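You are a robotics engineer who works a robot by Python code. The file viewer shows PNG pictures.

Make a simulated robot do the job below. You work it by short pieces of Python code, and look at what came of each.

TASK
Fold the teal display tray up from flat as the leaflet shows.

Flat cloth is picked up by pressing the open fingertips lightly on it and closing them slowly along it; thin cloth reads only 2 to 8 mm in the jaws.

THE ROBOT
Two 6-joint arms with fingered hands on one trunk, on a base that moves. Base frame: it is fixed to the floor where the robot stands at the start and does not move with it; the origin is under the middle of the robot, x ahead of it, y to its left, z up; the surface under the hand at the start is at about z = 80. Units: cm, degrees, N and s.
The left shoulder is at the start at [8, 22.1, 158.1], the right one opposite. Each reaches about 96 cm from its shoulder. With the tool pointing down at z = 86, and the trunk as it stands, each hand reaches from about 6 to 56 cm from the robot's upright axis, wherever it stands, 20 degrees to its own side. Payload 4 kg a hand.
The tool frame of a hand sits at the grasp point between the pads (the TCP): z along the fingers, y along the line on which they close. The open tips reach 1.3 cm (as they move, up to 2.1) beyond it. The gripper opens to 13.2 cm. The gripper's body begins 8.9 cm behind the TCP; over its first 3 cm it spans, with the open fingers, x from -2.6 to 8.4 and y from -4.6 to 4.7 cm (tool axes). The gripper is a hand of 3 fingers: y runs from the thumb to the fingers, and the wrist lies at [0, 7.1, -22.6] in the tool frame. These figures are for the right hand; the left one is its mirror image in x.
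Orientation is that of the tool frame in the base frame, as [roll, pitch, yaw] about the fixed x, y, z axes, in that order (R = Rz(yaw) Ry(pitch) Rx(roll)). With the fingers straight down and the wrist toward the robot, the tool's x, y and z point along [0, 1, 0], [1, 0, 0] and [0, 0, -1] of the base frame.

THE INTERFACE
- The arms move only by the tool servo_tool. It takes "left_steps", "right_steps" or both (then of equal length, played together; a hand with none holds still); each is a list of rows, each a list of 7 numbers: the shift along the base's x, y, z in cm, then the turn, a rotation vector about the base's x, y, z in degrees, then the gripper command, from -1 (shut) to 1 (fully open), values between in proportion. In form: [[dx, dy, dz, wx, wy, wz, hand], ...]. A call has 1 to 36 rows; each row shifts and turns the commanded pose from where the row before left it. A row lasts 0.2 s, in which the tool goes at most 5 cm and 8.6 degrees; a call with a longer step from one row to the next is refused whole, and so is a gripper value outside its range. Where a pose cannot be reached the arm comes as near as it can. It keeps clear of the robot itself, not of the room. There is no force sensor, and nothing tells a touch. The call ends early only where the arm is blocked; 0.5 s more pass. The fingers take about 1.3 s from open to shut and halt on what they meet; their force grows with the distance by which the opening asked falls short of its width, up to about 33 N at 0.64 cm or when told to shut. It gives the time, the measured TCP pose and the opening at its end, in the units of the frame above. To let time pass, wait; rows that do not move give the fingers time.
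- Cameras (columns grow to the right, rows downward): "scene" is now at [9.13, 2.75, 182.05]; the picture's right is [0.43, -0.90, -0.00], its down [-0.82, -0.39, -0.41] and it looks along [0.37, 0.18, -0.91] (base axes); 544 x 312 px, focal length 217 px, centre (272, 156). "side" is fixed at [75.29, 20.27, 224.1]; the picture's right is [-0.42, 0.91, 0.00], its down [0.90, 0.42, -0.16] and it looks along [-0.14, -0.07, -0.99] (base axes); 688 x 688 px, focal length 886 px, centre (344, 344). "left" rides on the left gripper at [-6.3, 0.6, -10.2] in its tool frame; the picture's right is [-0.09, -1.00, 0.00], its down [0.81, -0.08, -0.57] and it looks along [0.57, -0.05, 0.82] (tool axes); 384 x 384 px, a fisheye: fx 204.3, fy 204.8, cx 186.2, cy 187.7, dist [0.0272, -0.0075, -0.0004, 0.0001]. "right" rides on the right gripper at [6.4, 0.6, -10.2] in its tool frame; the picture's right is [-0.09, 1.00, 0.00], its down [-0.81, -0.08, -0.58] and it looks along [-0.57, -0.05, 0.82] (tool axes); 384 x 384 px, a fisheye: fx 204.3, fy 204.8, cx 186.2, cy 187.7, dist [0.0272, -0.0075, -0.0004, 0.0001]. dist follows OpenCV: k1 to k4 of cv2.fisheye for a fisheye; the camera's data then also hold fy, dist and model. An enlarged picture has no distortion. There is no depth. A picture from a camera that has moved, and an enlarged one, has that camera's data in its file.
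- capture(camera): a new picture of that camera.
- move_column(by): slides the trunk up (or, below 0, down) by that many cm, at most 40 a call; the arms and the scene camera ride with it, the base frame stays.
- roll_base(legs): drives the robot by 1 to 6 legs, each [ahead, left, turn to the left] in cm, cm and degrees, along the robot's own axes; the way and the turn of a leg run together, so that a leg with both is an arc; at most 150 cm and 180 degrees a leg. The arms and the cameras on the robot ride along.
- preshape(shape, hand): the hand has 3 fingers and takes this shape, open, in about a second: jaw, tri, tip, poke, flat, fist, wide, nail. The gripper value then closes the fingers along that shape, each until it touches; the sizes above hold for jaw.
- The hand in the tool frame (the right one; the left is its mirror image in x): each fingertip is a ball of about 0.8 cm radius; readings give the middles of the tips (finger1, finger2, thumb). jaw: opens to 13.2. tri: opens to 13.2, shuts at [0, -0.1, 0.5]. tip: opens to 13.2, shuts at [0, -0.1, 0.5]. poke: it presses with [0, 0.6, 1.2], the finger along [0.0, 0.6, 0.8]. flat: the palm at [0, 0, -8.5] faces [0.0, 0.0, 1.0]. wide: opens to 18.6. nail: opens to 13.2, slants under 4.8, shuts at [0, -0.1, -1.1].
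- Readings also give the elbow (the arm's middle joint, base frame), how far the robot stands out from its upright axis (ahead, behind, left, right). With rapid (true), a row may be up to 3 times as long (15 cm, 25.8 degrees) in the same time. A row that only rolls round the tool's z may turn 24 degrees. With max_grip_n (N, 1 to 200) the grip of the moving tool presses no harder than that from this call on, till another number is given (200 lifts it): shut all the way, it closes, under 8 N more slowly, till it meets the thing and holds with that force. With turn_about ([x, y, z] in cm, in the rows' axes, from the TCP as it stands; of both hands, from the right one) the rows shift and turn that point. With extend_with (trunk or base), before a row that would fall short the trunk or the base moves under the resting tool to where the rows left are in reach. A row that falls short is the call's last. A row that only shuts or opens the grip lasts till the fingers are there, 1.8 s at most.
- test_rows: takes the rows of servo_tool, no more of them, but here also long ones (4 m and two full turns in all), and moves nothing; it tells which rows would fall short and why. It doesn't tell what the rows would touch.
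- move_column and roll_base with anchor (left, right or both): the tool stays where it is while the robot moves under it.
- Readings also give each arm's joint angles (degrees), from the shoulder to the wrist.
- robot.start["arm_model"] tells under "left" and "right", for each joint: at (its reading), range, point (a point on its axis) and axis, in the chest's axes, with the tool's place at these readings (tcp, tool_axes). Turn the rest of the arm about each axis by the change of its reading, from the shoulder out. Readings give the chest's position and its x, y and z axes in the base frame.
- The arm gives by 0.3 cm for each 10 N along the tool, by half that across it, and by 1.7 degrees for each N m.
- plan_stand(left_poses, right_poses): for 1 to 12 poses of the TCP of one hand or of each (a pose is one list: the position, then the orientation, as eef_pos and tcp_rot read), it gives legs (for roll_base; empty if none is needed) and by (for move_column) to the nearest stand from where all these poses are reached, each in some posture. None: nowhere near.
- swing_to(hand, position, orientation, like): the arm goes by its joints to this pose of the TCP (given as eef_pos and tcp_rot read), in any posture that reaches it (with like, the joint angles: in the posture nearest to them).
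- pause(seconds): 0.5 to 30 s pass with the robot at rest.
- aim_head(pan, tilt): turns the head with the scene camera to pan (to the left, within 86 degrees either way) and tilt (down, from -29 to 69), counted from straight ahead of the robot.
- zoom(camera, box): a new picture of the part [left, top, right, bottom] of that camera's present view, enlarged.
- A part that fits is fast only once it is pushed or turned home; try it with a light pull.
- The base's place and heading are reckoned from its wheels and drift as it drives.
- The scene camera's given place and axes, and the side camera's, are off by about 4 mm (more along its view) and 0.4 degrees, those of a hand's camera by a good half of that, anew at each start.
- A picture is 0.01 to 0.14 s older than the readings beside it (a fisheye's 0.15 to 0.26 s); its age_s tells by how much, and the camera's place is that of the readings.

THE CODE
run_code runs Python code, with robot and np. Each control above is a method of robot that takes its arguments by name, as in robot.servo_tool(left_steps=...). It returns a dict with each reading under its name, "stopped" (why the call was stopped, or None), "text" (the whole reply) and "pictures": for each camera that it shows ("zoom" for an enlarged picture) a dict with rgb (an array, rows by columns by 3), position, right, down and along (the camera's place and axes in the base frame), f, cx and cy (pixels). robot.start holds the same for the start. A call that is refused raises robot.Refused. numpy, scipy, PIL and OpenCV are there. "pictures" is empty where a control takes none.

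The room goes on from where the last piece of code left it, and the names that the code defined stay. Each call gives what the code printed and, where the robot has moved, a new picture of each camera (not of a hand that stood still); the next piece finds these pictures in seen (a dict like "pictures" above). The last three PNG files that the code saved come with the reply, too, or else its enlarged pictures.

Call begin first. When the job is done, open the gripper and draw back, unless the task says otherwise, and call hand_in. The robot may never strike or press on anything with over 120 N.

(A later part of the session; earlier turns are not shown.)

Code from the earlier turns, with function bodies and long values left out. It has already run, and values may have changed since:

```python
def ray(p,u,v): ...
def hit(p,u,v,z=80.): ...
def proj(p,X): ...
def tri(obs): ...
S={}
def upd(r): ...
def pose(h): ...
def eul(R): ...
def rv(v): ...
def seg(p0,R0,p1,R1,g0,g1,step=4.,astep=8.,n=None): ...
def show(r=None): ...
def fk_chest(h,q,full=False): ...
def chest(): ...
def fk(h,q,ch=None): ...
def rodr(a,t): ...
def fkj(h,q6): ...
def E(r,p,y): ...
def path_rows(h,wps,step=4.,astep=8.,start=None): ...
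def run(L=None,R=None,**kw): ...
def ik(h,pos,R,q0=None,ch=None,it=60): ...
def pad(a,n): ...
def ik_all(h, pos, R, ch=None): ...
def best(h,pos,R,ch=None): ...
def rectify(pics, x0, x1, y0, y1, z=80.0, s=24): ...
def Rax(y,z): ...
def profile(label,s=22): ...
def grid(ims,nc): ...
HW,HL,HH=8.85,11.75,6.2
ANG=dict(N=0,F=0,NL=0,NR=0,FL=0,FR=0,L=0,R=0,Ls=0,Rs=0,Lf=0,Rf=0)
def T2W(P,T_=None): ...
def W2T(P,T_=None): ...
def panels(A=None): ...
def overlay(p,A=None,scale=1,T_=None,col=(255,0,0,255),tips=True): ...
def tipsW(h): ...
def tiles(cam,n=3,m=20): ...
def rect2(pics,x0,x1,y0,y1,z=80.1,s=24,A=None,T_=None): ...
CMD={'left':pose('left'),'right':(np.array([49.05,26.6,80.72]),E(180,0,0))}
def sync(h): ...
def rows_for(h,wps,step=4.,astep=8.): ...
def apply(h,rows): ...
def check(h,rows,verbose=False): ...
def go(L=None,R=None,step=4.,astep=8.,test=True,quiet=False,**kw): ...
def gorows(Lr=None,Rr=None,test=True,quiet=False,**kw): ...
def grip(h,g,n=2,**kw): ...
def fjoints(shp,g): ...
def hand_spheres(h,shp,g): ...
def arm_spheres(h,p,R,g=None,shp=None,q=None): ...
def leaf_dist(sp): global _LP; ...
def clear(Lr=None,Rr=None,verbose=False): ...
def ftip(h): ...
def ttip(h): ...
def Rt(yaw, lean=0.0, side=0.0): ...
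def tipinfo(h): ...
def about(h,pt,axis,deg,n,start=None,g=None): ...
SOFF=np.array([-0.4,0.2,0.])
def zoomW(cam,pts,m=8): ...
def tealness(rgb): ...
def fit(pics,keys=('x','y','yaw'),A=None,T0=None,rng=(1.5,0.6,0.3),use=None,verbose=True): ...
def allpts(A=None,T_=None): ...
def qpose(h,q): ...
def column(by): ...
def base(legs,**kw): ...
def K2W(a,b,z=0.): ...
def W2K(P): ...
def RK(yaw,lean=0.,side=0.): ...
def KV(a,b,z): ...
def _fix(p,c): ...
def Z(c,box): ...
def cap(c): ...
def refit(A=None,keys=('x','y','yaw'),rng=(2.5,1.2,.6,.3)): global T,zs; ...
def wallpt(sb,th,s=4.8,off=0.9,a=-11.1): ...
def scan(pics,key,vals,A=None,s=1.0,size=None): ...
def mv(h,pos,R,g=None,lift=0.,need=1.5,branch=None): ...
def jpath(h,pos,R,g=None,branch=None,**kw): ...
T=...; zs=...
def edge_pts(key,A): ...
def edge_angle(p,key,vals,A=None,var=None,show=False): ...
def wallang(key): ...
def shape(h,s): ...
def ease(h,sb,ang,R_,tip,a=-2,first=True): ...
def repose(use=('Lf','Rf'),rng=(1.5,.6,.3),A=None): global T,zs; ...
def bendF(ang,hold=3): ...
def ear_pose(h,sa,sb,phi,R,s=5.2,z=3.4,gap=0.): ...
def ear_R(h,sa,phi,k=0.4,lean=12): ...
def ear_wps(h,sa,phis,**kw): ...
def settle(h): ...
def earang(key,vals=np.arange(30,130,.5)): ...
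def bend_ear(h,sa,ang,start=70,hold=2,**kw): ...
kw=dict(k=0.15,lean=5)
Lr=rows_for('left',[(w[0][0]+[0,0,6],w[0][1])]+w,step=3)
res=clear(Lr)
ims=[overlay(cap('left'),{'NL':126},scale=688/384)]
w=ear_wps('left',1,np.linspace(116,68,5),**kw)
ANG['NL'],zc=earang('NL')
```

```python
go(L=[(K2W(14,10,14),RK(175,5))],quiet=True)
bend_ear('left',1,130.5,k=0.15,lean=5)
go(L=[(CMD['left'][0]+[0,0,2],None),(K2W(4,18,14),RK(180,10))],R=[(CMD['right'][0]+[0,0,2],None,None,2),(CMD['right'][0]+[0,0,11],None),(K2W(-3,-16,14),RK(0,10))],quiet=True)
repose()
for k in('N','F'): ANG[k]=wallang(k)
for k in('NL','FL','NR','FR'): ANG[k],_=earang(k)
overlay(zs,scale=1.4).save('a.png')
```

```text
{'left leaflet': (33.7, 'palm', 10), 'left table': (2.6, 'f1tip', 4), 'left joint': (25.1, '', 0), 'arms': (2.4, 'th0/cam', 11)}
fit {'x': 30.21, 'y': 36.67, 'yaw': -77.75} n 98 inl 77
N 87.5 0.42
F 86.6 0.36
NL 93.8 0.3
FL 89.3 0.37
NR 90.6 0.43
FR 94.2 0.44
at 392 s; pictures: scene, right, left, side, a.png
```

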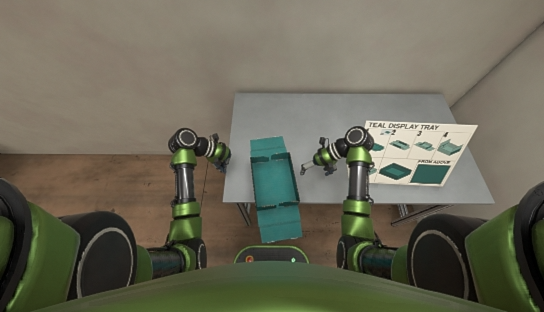

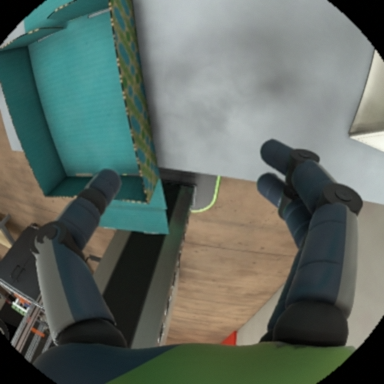

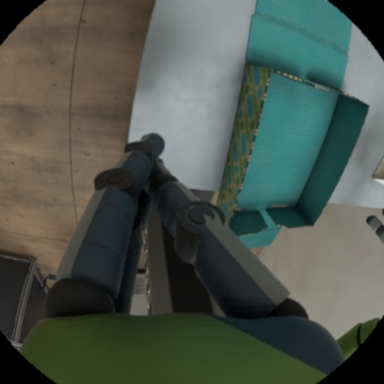

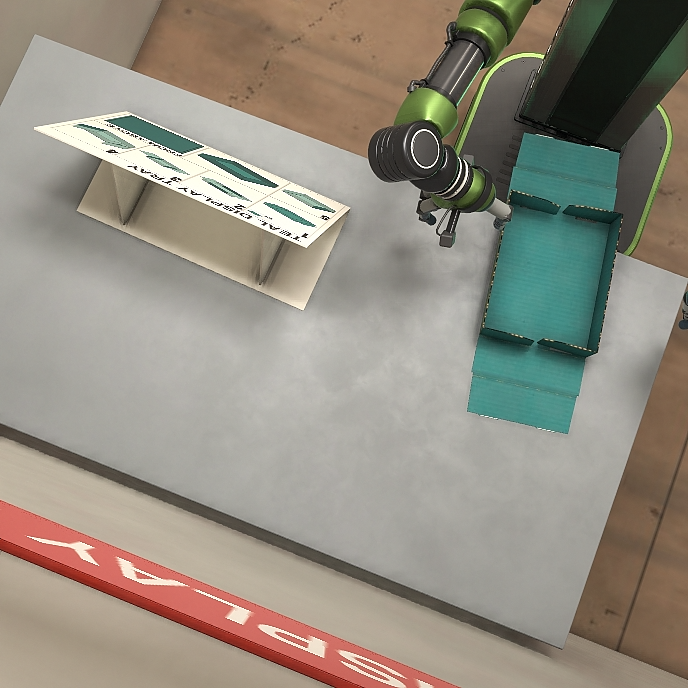

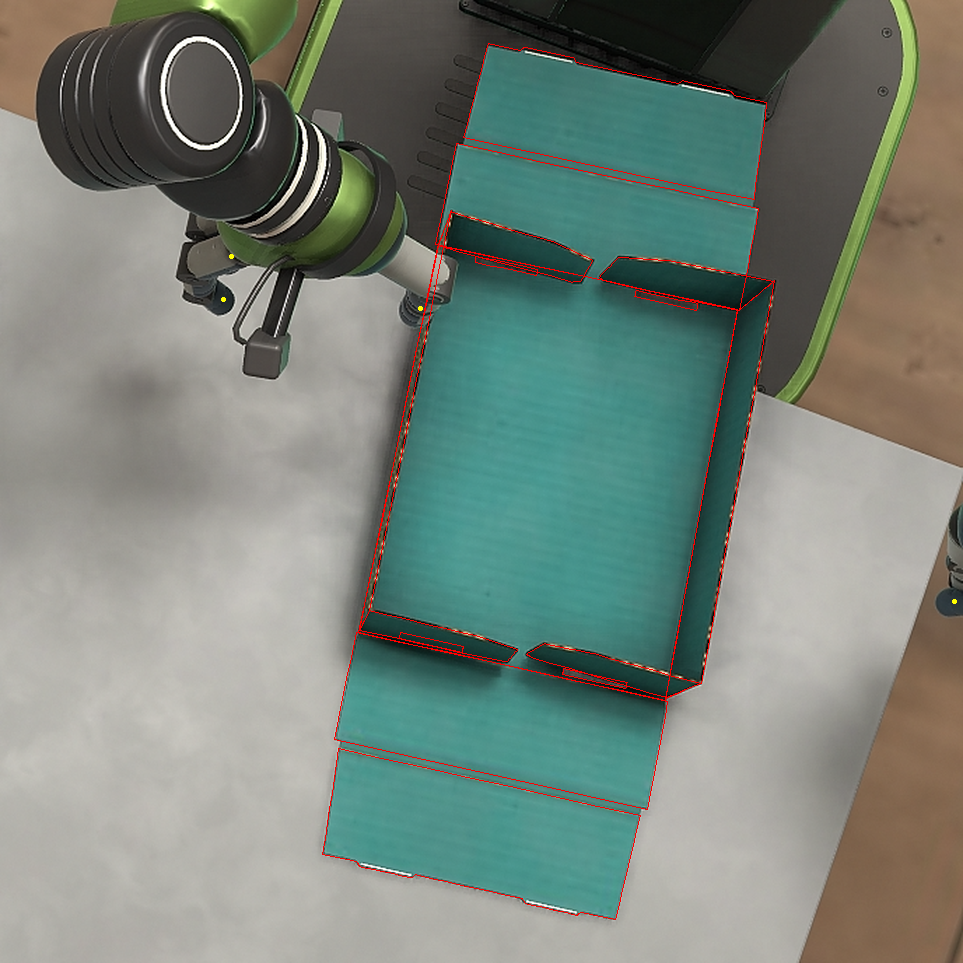

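```python
def endpt(th,al,s,off,panel='f',b=0.):
    # near end; th: end wall angle from flat, al: flap angle on the wall; off>0: outside of the panel
    d=lambda x:np.array([-np.cos(np.radians(x)),np.sin(np.radians(x))]); n=lambda x:np.array([-np.sin(np.radians(x)),-np.cos(np.radians(x))])
    o=np.array([-HL,0.])
    if panel=='w': p=o+s*d(th)+off*n(th)
    else: p=o+6.3*d(th)+0.45*d(th+al/2)+s*d(th+al)+off*n(th+al)
    return K2W(p[0],b,p[1])
c0,C0=chest()
FN=np.array([0,2.73,-1.12])
for back in(0,6,12):
  for dz in(0,-4):
    ch=(c0+[-back,0,dz],C0); print('back',back,'dz',dz)
    for yaw in(-90,-135):
        R=RK(yaw,28); o=[]
        for th in(0,45,90):
            s_=[x for x in ik_all('left',endpt(th,0,4.3,.9)-R@FN,R,ch) if x[0][4]<0]; o.append(s_[0][0].round() if s_ else None)
        print('  lift',yaw,*o)
    o=[]
    for lean,z in((30,6),(0,3)):
        s_=[x for x in ik_all('left',K2W(-10.5,0,z),RK(-90,lean),ch) if x[0][4]<0]; o.append(s_[0][0].round() if s_ else None)
    print('  pinch',*o,'hold',[round(best('right',K2W(a,0,1),RK(0,0),ch)) for a in(0,4,8)])
```

```text
back 0 dz 0
  lift -90 [-88. -10.  79. -67. -88. -69.] [-83. -14.  98. -68. -89. -83.] [-68. -14. 104. -67. -77. -95.]
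  lift -135 [-79. -24.  90. -84. -39. -79.] [ -71.  -28.  107.  -67.  -35. -103.] [ -51.  -26.  112.  -35.  -23. -142.]
  pinch [-71. -13.  93. -72. -76. -84.] [ -52.   -8.   95.  -37.  -69. -111.] hold [39, 40, 42]
back 0 dz -4
  lift -90 [-88. -12.  89. -67. -91. -75.] [-83. -15. 105. -68. -91. -89.] [ -68.  -14.  111.  -66.  -80. -101.]
  lift -135 [-79. -27.  99. -76. -40. -89.] [ -71.  -30.  115.  -59.  -38. -112.] [ -51.  -26.  119.  -28.  -29. -150.]
  pinch [-71. -14. 101. -70. -78. -91.] [ -52.   -9.  102.  -35.  -74. -115.] hold [34, 34, 36]
back 6 dz 0
  lift -90 [-77.  -8.  78. -71. -78. -73.] [-72. -12.  95. -69. -78. -88.] [ -58.   -9.  100.  -66.  -69. -100.]
  lift -135 [-63. -21.  88. -86. -24. -84.] [ -56.  -24.  105.  -53.  -23. -121.] [ -41.  -19.  108.  -11.  -21. -168.]
  pinch [-60.  -8.  89. -72. -67. -88.] [ -45.   -2.   88.  -35.  -65. -117.] hold [39, 42, 32]
back 6 dz -4
  lift -90 [-77. -10.  87. -69. -81. -79.] [-72. -13. 103. -68. -81. -94.] [ -58.  -10.  107.  -64.  -71. -106.]
  lift -135 [-63. -23.  97. -72. -25. -99.] [ -56.  -25.  112.  -43.  -27. -132.] [ -41.  -19.  115.   -8.  -28. -171.]
  pinch [-60. -10.  97. -70. -69. -95.] [ -45.   -3.   96.  -33.  -70. -121.] hold [34, 36, 39]
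back 12 dz 0
  lift -90 [-66.  -4.  74. -73. -69. -76.] [-62.  -8.  92. -69. -69. -92.] [ -50.   -4.   94.  -64.  -61. -103.]
  lift -135 [-51. -15.  84. -84. -13. -91.] [ -46.  -18.  100.  -30.  -17. -148.] [-34. -11. 101.   6. -22. 173.]
  pinch [-52.  -3.  83. -72. -59. -91.] [ -40.    5.   80.  -33.  -61. -122.] hold [43, -99, -99]
back 12 dz -4
  lift -90 [-66.  -7.  84. -71. -71. -83.] [-62.  -9.  99. -66. -72. -98.] [ -50.   -4.  101.  -61.  -64. -110.]
  lift -135 [ -51.  -18.   93.  -58.  -15. -117.] [ -46.  -19.  108.  -22.  -23. -156.] [-34. -11. 108.   5. -29. 175.]
  pinch [-52.  -4.  91. -69. -62. -98.] [ -40.    5.   88.  -31.  -66. -126.] hold [36, 40, -99]
at 392 s; pictures: none, as the robot has not moved
```

```python
base([[-7,0,0]])
go(R=[(K2W(0,-0.3,13),RK(0),1.0)],quiet=True)
def register(h):
    global SOFF,T
    repose()
    Th,_=fit(tiles(h),keys=('x','y'),rng=(1.0,.5,.3),use=('Lf','Rf','L','R'))
    print('hand-side',Th['c']-T['c']); return Th
Th=register('right')
overlay(cap('right'),scale=2.2).save('a.png')
```

```text
base None [-21.8, 34.03, 3.9]
fit {'x': 30.2, 'y': 36.67, 'yaw': -77.76} n 82 inl 63
fit {'x': 30.57, 'y': 36.9} n 144 inl 89
hand-side [0.37 0.23]
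at 396 s; pictures: scene, right, left, side, a.png
```

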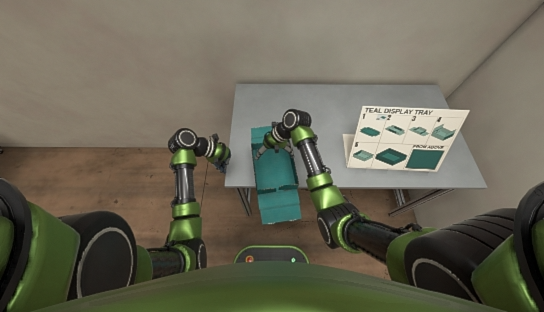

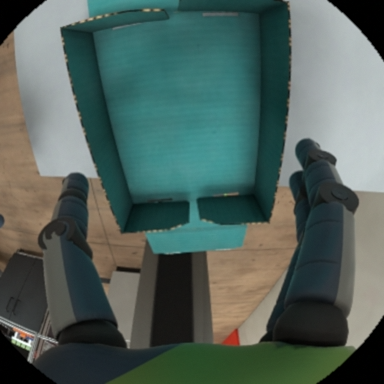

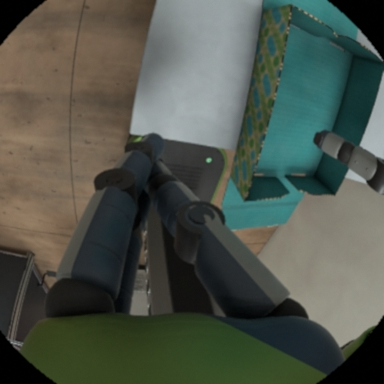

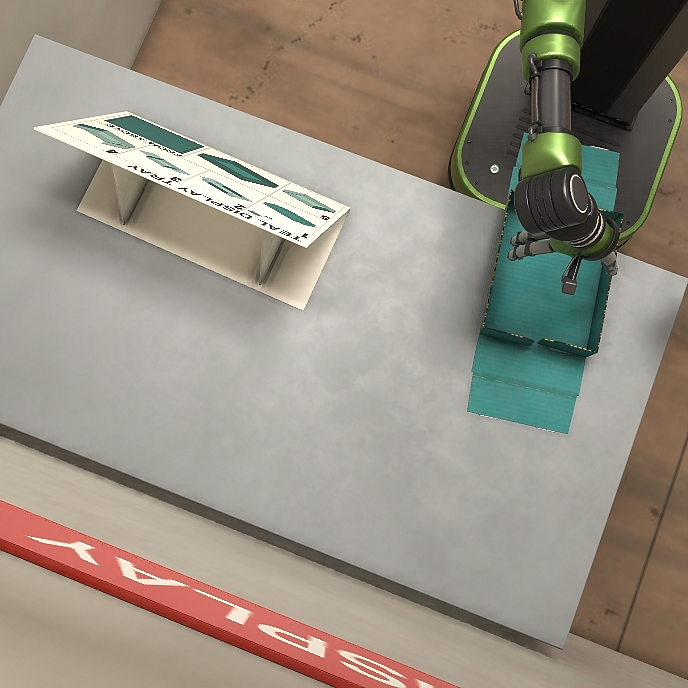

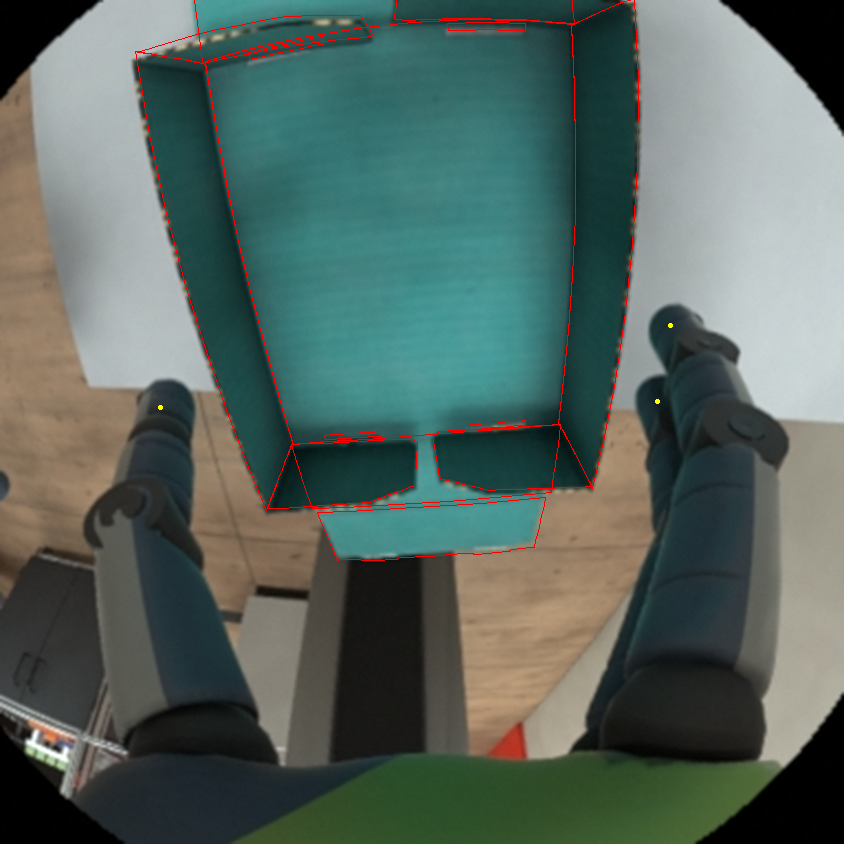

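```python
go(R=[(K2W(4.5,-0.1,9),RK(0),0.88,3),(K2W(4.5,-0.1,2.5),None)],quiet=True)
go(R=[(K2W(4.5,-0.1,0.6),None,None,4)])
shape('left','nail'); grip('left',-0.4,n=4); FL=ftip('left'); print(S['left_fingertips'])
RL=RK(-90,28)
Lr=jpath('left',K2W(-27,4,8)-RL@FL,RL,lift=3); res=clear(Lr)
print(robot.test_rows(left_steps=Lr[:36])['text'])
P_,R_=CMD['left']
for i,r_ in enumerate(Lr):
    P_=P_+r_[:3]
    if i%4==0: print(W2K(P_),end=' ')
```

```text
right at [34.57 37.67 81.35] lag [-0.04  0.14  0.65] rot [-0.21 -0.45  0.06] w 12.42 q [-16.8  25.6  48.5  41.6 -72.1  85.6]
left nail [[-1.18, 7.41, 0.5], [1.26, 7.47, 0.5], [-0.03, -7.49, 0.4]]
[[-1.21, 2.7, -1.07], [1.28, 2.77, -1.0], [0.0, -2.89, -1.19]]
left jpath 41 rows; q [  9.21  -0.08 101.49  50.47 -98.12  98.94] -> [-82.31 -18.83 102.71 -67.92 -88.31 -84.1 ] box [ 5.8  32.99 87.51] [24.72 54.51 93.79]
{'left leaflet': (34.2, 'f22', 24), 'left table': (6.7, 'f22', 37), 'left joint': (15.9, '', 10), 'arms': (3.6, 'wrist/fore', 27)}
every row is in reach
left fingertips at the last pose, as now bent (base frame): [[4.4, 33.1, 87.8], [5.8, 31.3, 88.4], [9.1, 36.0, 89.3]]
[-2.69 18.29 13.03] [-2.51 15.99 11.61] [-2.77 13.07 11.23] [-3.96  9.47 11.24] [-6.26  5.88 11.15] [-9.65  2.78 10.68] [-13.49   0.86   9.82] [-17.55   0.23   8.68] [-20.9    0.92   7.71] [-23.08   2.43   7.44] [-24.1    4.     8.37]
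at 404 s; pictures: scene, right, left, side
```

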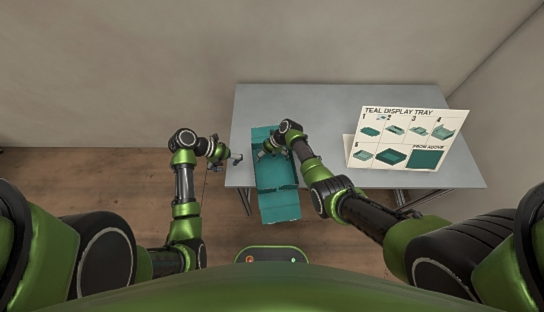

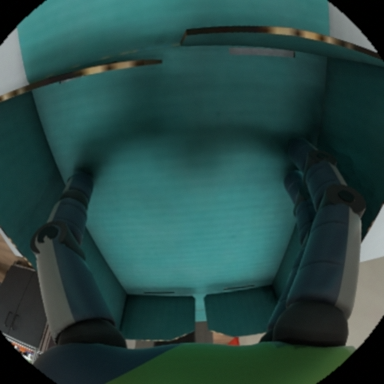

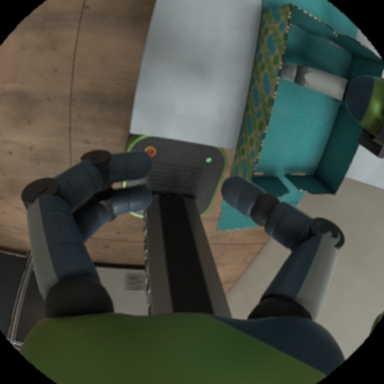

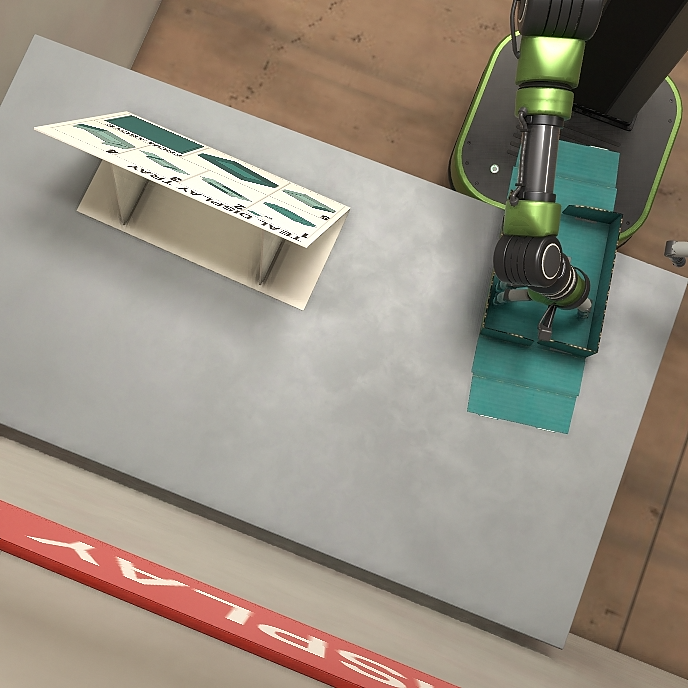

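```python
go(L=[(K2W(-8,22,15),None)],quiet=True)
Lr=jpath('left',K2W(-24,14,11)-RL@FL,RL,lift=3); res=clear(Lr)
assert res['arms'][0]>3 and res['left joint'][0]>2 and res['left table'][0]>8
gorows(Lr)
Lr=rows_for('left',[(K2W(-27,2,6)-RL@FL,None),(K2W(-27,2,-1.6)-RL@FL,None)],step=3); res=clear(Lr)
gorows(Lr); print(W2K(tipsW('left')))
repose(use=('Lf',))
overlay(cap('left'),scale=2).save('a.png')
```

```text
left jpath 41 rows; q [  14.78   -7.47  111.39   51.39 -103.92   97.43] -> [-71.44 -34.47 117.23 -68.83 -77.86 -87.06] box [ 6.57 42.1  90.32] [19.44 56.47 95.1 ]
{'left leaflet': (43.1, 'f22', 23), 'left table': (9.5, 'f22', 36), 'left joint': (11.5, '', 0), 'arms': (11.6, 'wrist/fore', 25)}
left at [ 6.38 45.96 91.65] lag [-0.23  0.08  0.18] rot [ 0.18 -0.37 -0.04] w 3.92 q [-73.8 -34.9 117.8 -69.1 -80.2 -86.4]
{'left leaflet': (38.9, 'th1', 7), 'left table': (-2.6, 'f22', 7), 'left joint': (24.9, '', 5), 'arms': (11.9, 'wrist/fore', 4)}
left at [ 5.8  33.57 79.23] lag [-0.42  0.06  0.36] rot [ 0.08 -0.39 -0.04] w 3.92 q [-84.1 -10.9  79.6 -68.9 -84.5 -69.4]
[[-27.38   3.36  -1.21]
 [-27.41   0.87  -1.31]
 [-22.52   2.14   1.55]]
fit {'x': 30.18, 'y': 36.71, 'yaw': -77.87} n 49 inl 39
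at 417 s; pictures: scene, left, side, a.png
```

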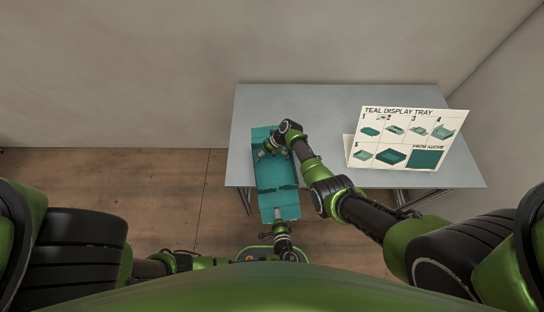

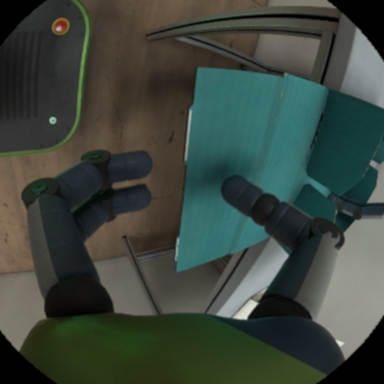

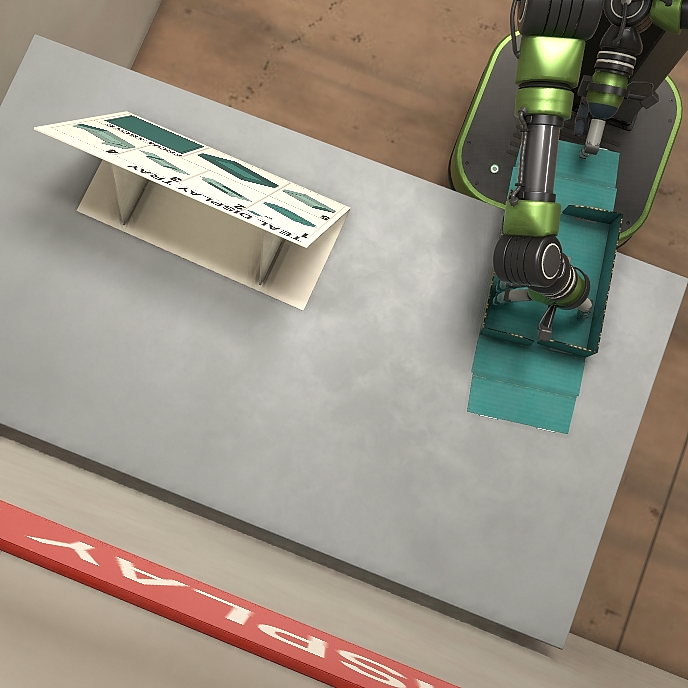

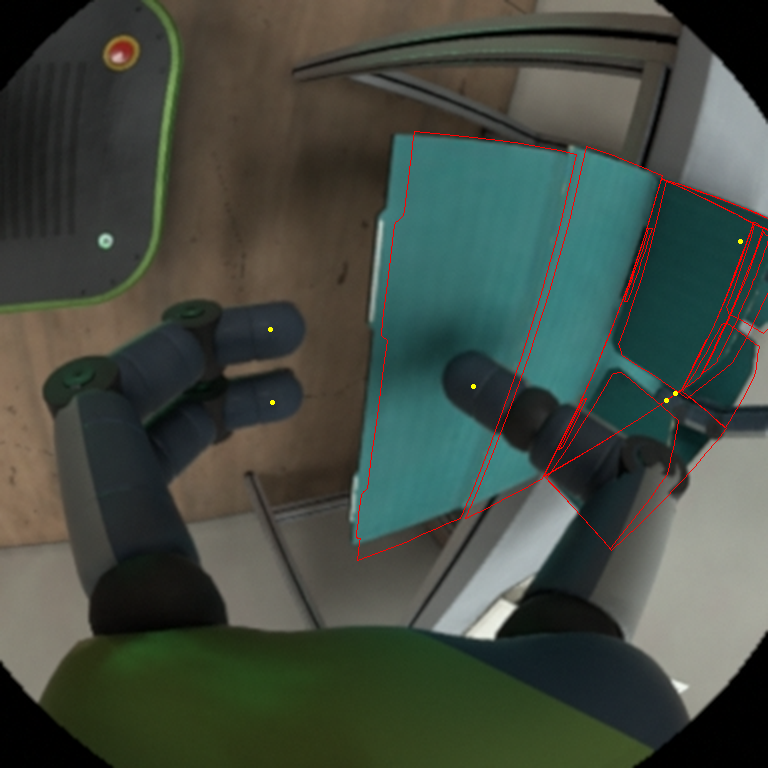

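```python
RL=RK(-90,34)
go(L=[(K2W(-26.6,2,-2.45)-RL@FL,RL),(K2W(-22.8,2,-2.35)-RL@FL,None)],step=1.3); print(W2K(tipsW('left')))
ims=[overlay(cap('left'),{'R':-3},scale=2)]
Lr=rows_for('left',[(endpt(t,0,4.3,.9,b=2)-RL@FL,None) for t in np.arange(-3,61,4.5)]); clear(Lr); gorows(Lr); print(W2K(tipsW('left')))
ims.append(overlay(cap('left'),{'R':55,'Rs':5,'Rf':5},scale=2)); grid(ims,2).save('a.png')
```

```text
left at [ 9.9  34.56 78.64] lag [-0.35  0.09  0.22] rot [-0.1  -0.02  0.17] w 3.92 q [-78.5  -9.3  73.8 -76.8 -80.4 -65.9]
[[-23.12   3.36  -2.08]
 [-23.13   0.87  -2.18]
 [-18.55   2.17   1.14]]
{'left leaflet': (37.5, 'f1tip', 14), 'left table': (-2.7, 'f12', 0), 'left joint': (30.2, '', 1), 'arms': (7.7, 'wrist/fore', 14)}
left at [14.96 35.65 89.98] lag [0.07 0.18 0.09] rot [-0.1  -0.02  0.17] w 3.97 q [-68.  -14.8  99.  -75.  -75.4 -87.9]
[[-18.04   3.39   9.27]
 [-18.07   0.96   9.18]
 [-13.38   2.17  12.48]]
at 421 s; pictures: scene, left, side, a.png
```

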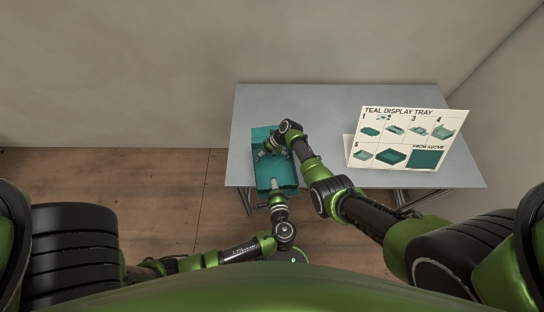

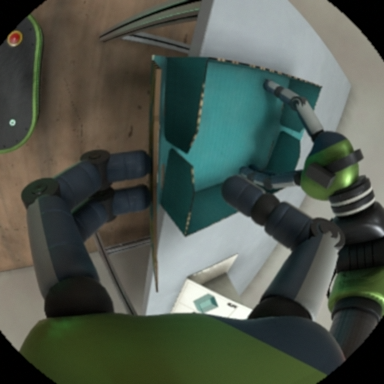

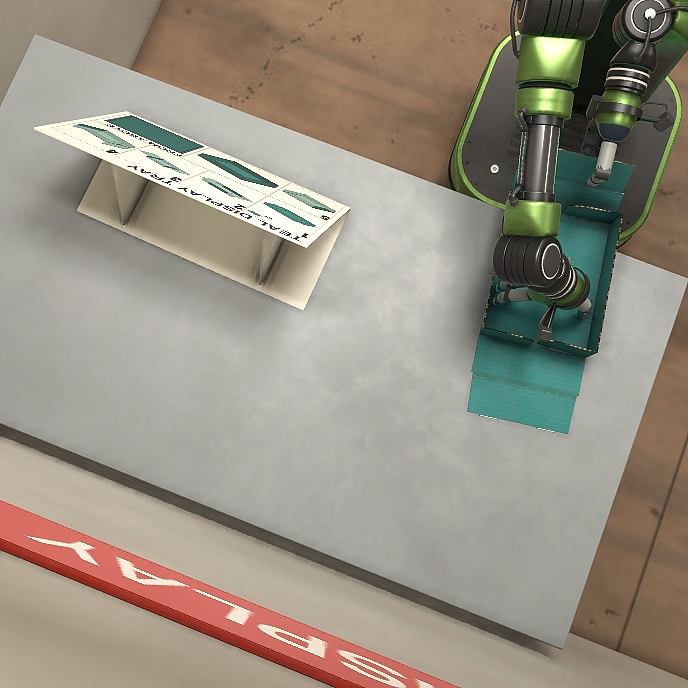

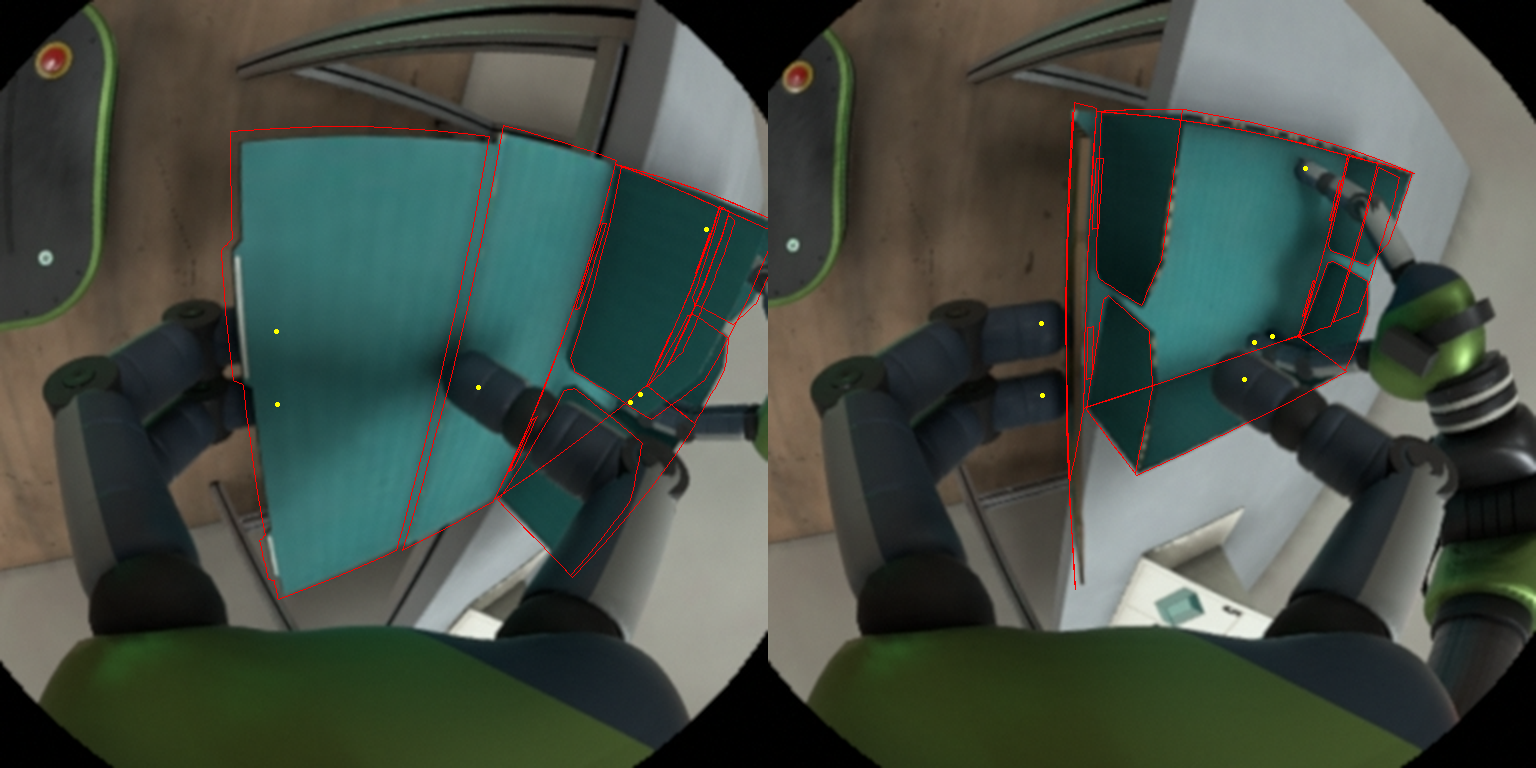

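```python
Lr=rows_for('left',[(endpt(t,0,4.3,.9,b=2)-RL@FL,None) for t in np.arange(64,91,4.33)]+[(endpt(90,a_,4.3,.9,b=2)-RL@FL,None) for a_ in(6,12,18)]); clear(Lr); gorows(Lr); print(W2K(tipsW('left')))
upd(robot.pause(seconds=5))
A={'R':90,'Rs':9,'Rf':9}
ims=[overlay(cap('left'),A,scale=2),overlay(cap('right'),A,scale=2)]
go(L=[(endpt(t,0,4.3,.9,b=2)-RL@FL,None) for t in np.arange(90,49,-5)],quiet=True)
repose(use=('Lf',))
A={'R':62}
ims+=[overlay(cap('left'),A,scale=2),overlay(zs,A,scale=768/688)]; grid(ims,2).save('a.png')
```

```text
{'left leaflet': (36.1, 'f1tip', 9), 'left table': (8.3, 'f12', 0), 'left joint': (41.4, '', 0), 'arms': (4.9, 'wrist/fore', 8)}
left at [21.52 37.05 92.07] lag [-0.07  0.14  0.19] rot [-0.1  -0.02  0.17] w 4.03 q [-55.3 -12.  100.  -73.2 -64.2 -95.6]
[[-11.33   3.38  11.36]
 [-11.36   0.94  11.27]
 [ -6.67   2.16  14.57]]
fit {'x': 30.2, 'y': 36.69, 'yaw': -77.84} n 49 inl 39
at 431 s; pictures: scene, left, side, a.png
```

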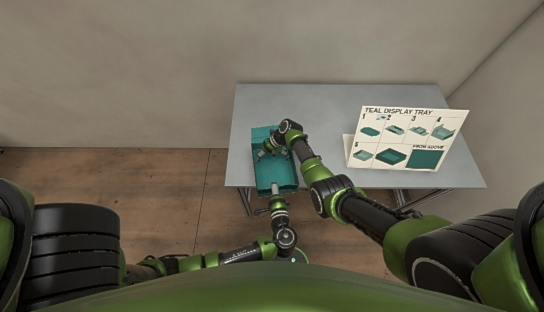

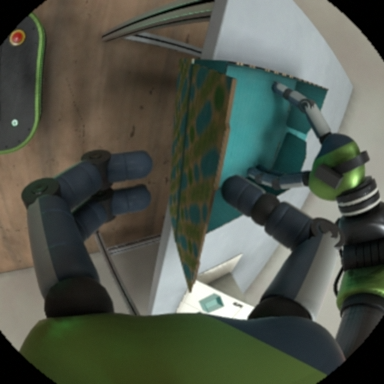

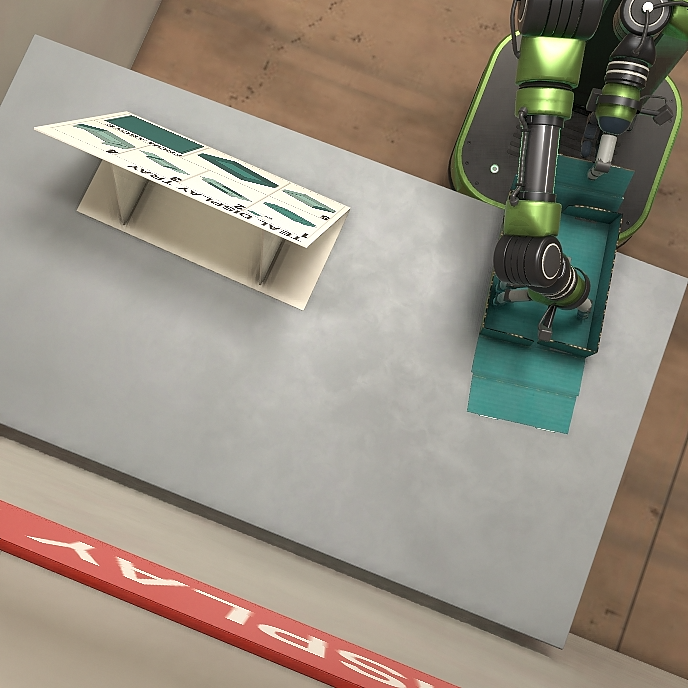

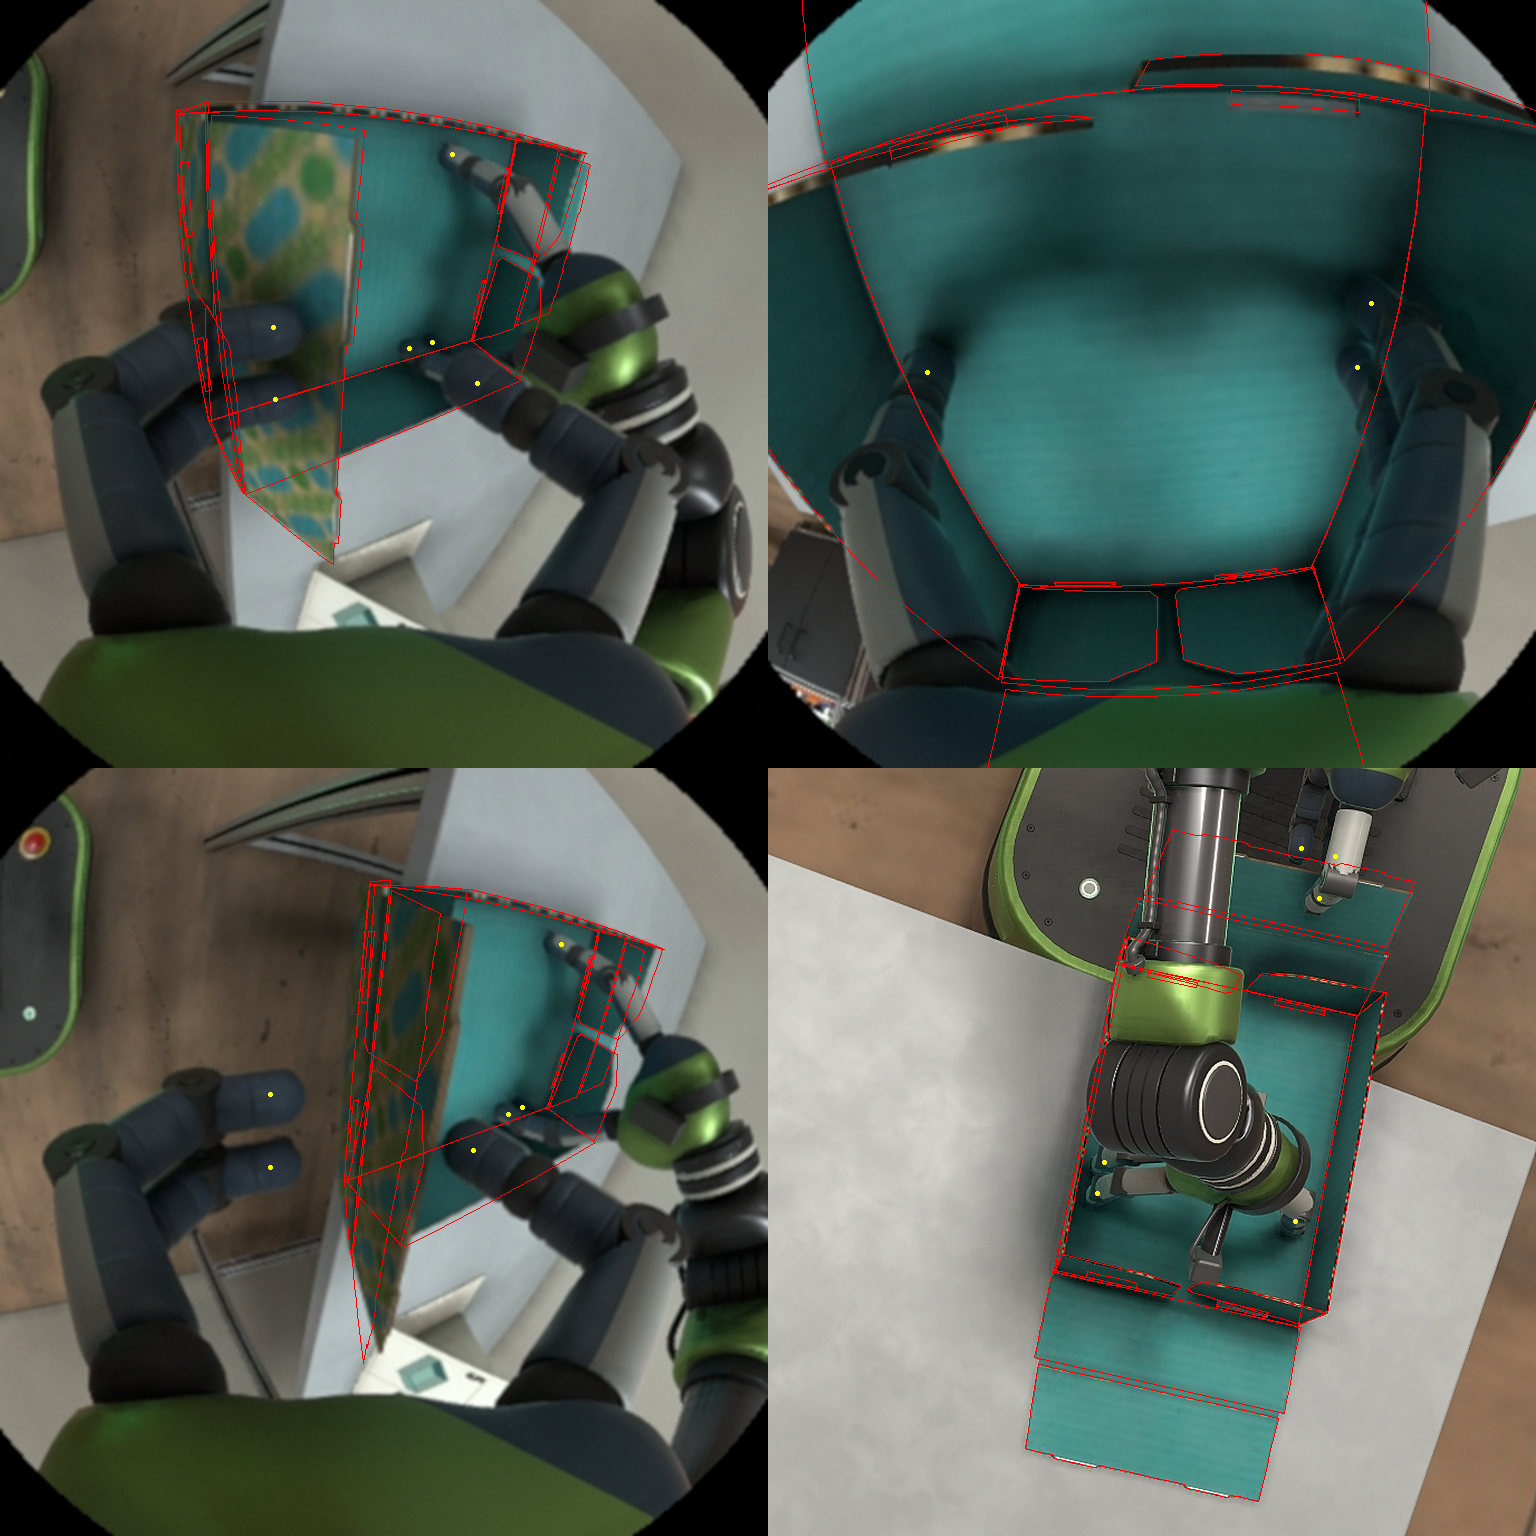

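```python
ANG.update(R=63,Rs=2,Rf=2)
go(L=[(K2W(-25,2,8)-RL@FL,None),(K2W(-28,16,9)-RL@FL,None)],R=[(CMD['right'][0]+[0,0,2],None,None,2),(CMD['right'][0]+[0,0,10],None),(K2W(2,-3,12),None,0.0)],quiet=True)
c0,C0=chest()
def rot_wps(c_to,dyaw,n,start):
    p0,R0=start; c_from=np.r_[T['c'],0]; out=[]
    for k in range(1,n+1):
        Q=rv([0,0,dyaw*k/n]); c=c_from+(np.r_[c_to,0]-c_from)*k/n; out.append((c+Q@(p0-c_from),Q@R0))
    return out
gp=(K2W(0,-9.1,4.9),RK(180))
for dz in(4,6,8):
    ch=(c0+[0,0,dz],C0)
    for cto in([31,36],[33,37]):
        w=[gp]+rot_wps(cto,-192,12,gp)
        print(dz,cto,[round(max([m for q,m in ik_all('right',p,R,ch) if q[4]<0]+[-99])) for p,R in w],round(best('right',gp[0]+[0,0,5],gp[1],ch)))
```

```text
4 [31, 36] [26, 16, 8, 2, -2, -2, 1, 7, 15, 25, 35, 46, 48] 18
4 [33, 37] [26, 17, 8, 2, -1, -1, 2, 8, 17, 26, 37, 42, 38] 18
6 [31, 36] [30, 20, 12, 6, 2, 2, 5, 11, 19, 29, 39, 43, 40] 21
6 [33, 37] [30, 20, 12, 6, 3, 3, 6, 12, 21, 30, 37, 33, 28] 21
8 [31, 36] [34, 24, 16, 10, 7, 7, 10, 16, 23, 33, 37, 34, 30] 24
8 [33, 37] [34, 25, 17, 11, 8, 8, 11, 17, 26, 31, 25, 13, -99] 24
at 433 s; pictures: scene, right, left, side
```

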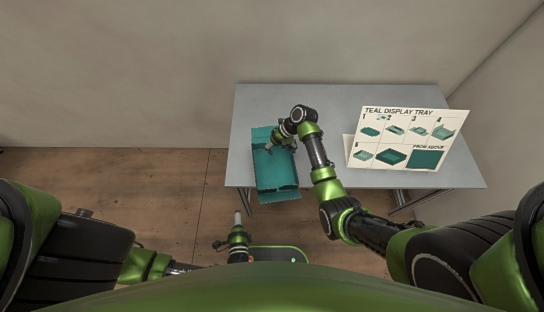

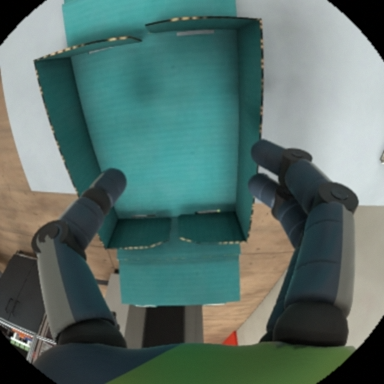

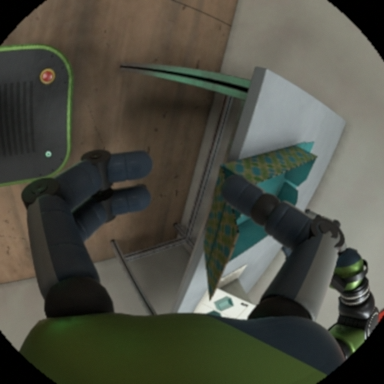

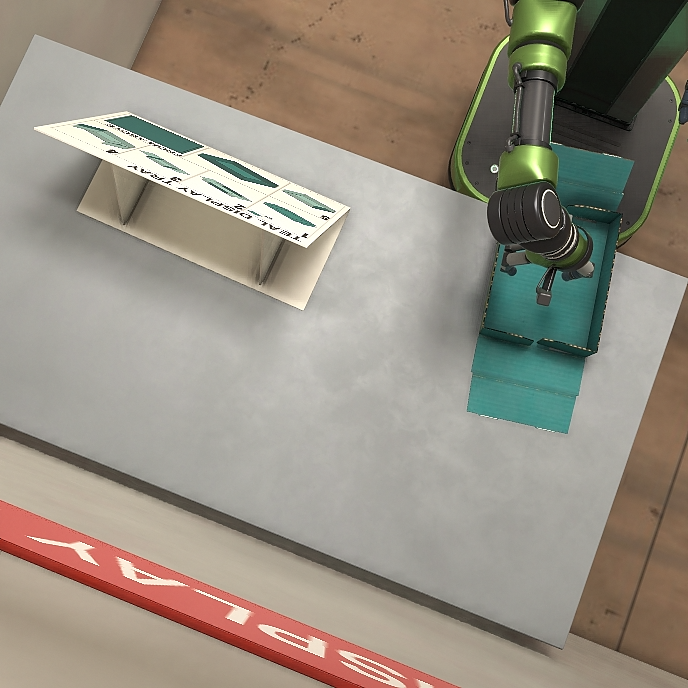

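```python
column(7)
repose(use=('Lf',))
Rr=jpath('right',K2W(0,-9.1,11),RK(180),g=-0.3,lift=2); res=clear(None,Rr)
P_,R_=CMD['right']
for i,r_ in enumerate(Rr):
    P_=P_+r_[:3]
    if i%4==0: print(W2K(P_),end=' ')
assert res['right table'][0]>8.5 and res['right joint'][0]>0
gorows(None,Rr)
go(R=[(K2W(0,-9.1,4.9),None)],step=2)
overlay(cap('right'),scale=2).save('a.png')
```

```text
chest [-21.6, 34.04, 156.02]
fit {'x': 30.17, 'y': 36.64, 'yaw': -77.84} n 49 inl 39
right jpath 28 rows; q [-13.73  17.16  79.71  39.89 -91.71  98.38] -> [-23.36  17.83  65.14 -38.45 -94.25 -73.96] box [32.09 27.75 91.1 ] [40.62 34.25 99.21]
{'right leaflet': (20.4, 'th1', 27), 'right table': (9.9, 'f1tip', 27), 'right joint': (18.4, '', 15), 'arms': (18.1, 'wrist/fore', 27)}
[ 2.88 -3.66 18.76] [ 6.17 -6.04 18.13] [ 8.47 -6.75 18.04] [ 9.33 -6.31 17.51] [ 8.56 -5.59 16.1 ] [ 6.25 -5.58 13.99] [ 2.84 -6.99 11.91] right at [31.9  27.57 91.34] lag [-0.19 -0.18  0.24] rot [-0.14  0.17 -0.16] w 4.59 q [-23.2  16.7  67.5 -38.6 -95.2 -74.7]
right at [31.83 27.52 85.31] lag [-0.26 -0.23  0.31] rot [-0.12  0.08 -0.26] w 4.59 q [-23.3  20.5  51.2 -38.5 -85.5 -66.7]
at 442 s; pictures: scene, right, left, side, a.png
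```

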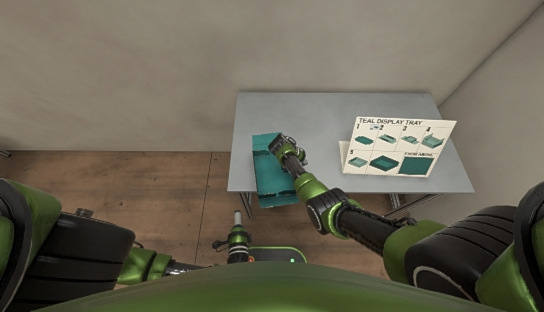

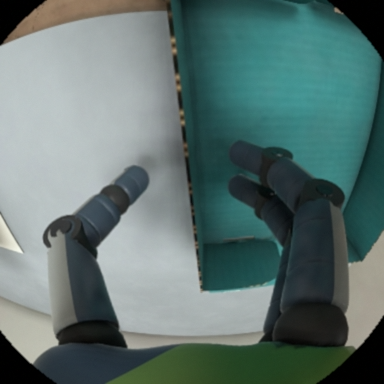

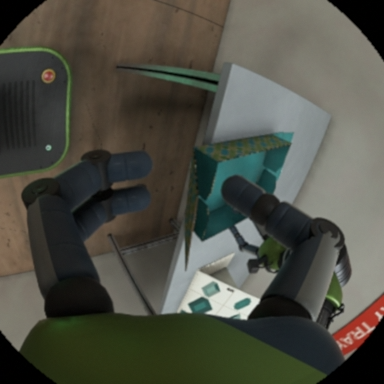

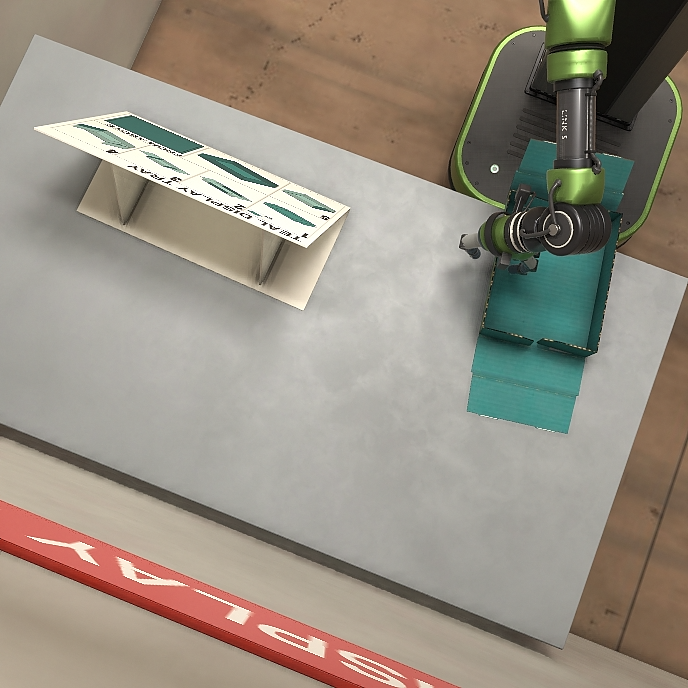

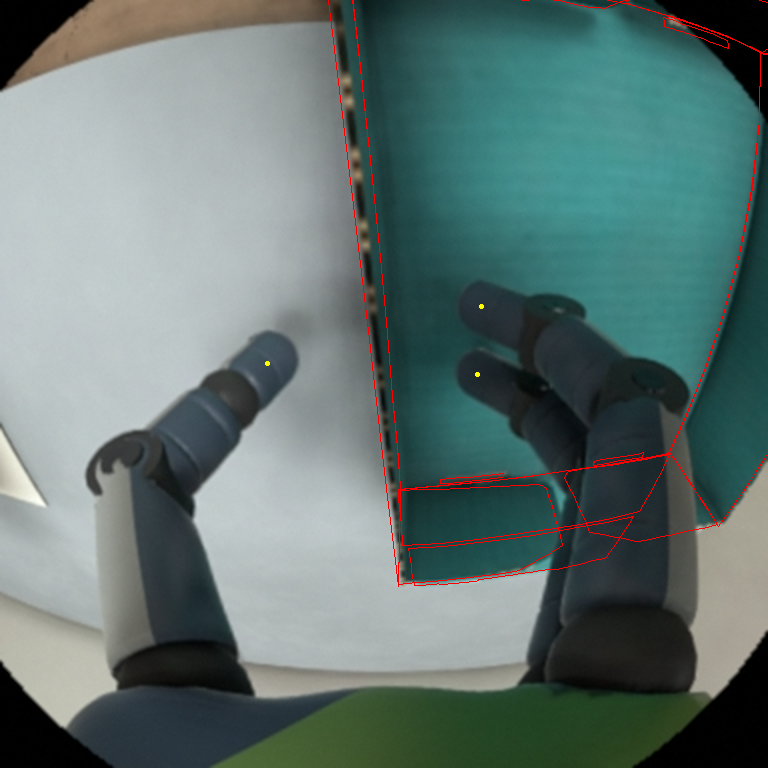

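```python
go(R=[(CMD['right'][0]+KV(0,0.3,-0.5),None)],quiet=True)
grip('right',-1,n=2,max_grip_n=12); print(S['right_width'],S['right_fingertips'])
start=(CMD['right'][0]+[0,0,0.1],CMD['right'][1]); c_start=T['c'].copy(); yaw_start=T['yaw']
DY=-90-180-yaw_start; print(DY)
W=rot_wps([32.2,36.5],DY,40,start)
print(check('right',rows_for('right',W)))
go(R=W[:8])
T['c']=c_start+(np.array([32.2,36.5])-c_start)*8/40; T['yaw']=yaw_start+DY*8/40
repose(use=('Lf',),rng=(3,1.5,.6,.3)); print(T['yaw'],yaw_start+DY*8/40); overlay(zs,scale=1.2).save('a.png')
```

```text
0.0 [[1.18, 0.72, 0.46], [-1.14, 0.84, 0.49], [-0.04, -0.72, 0.22]]
-192.15661614505643
(array([-26.01,  32.53,  29.47,  46.64, -50.09,  92.73]), 5.5, 0.0)
right at [26.51 28.54 84.81] lag [-0.17 -0.18  0.21] rot [-0.22 -0.    0.07] w 0.0 q [ -24.2   19.9   51.3  -23.  -104.3  -34.8]
fit {'x': 30.61, 'y': 36.57, 'yaw': -114.82} n 49 inl 39
-114.81991631298455 -116.27470708395487
at 447 s; pictures: scene, right, side, a.png
```

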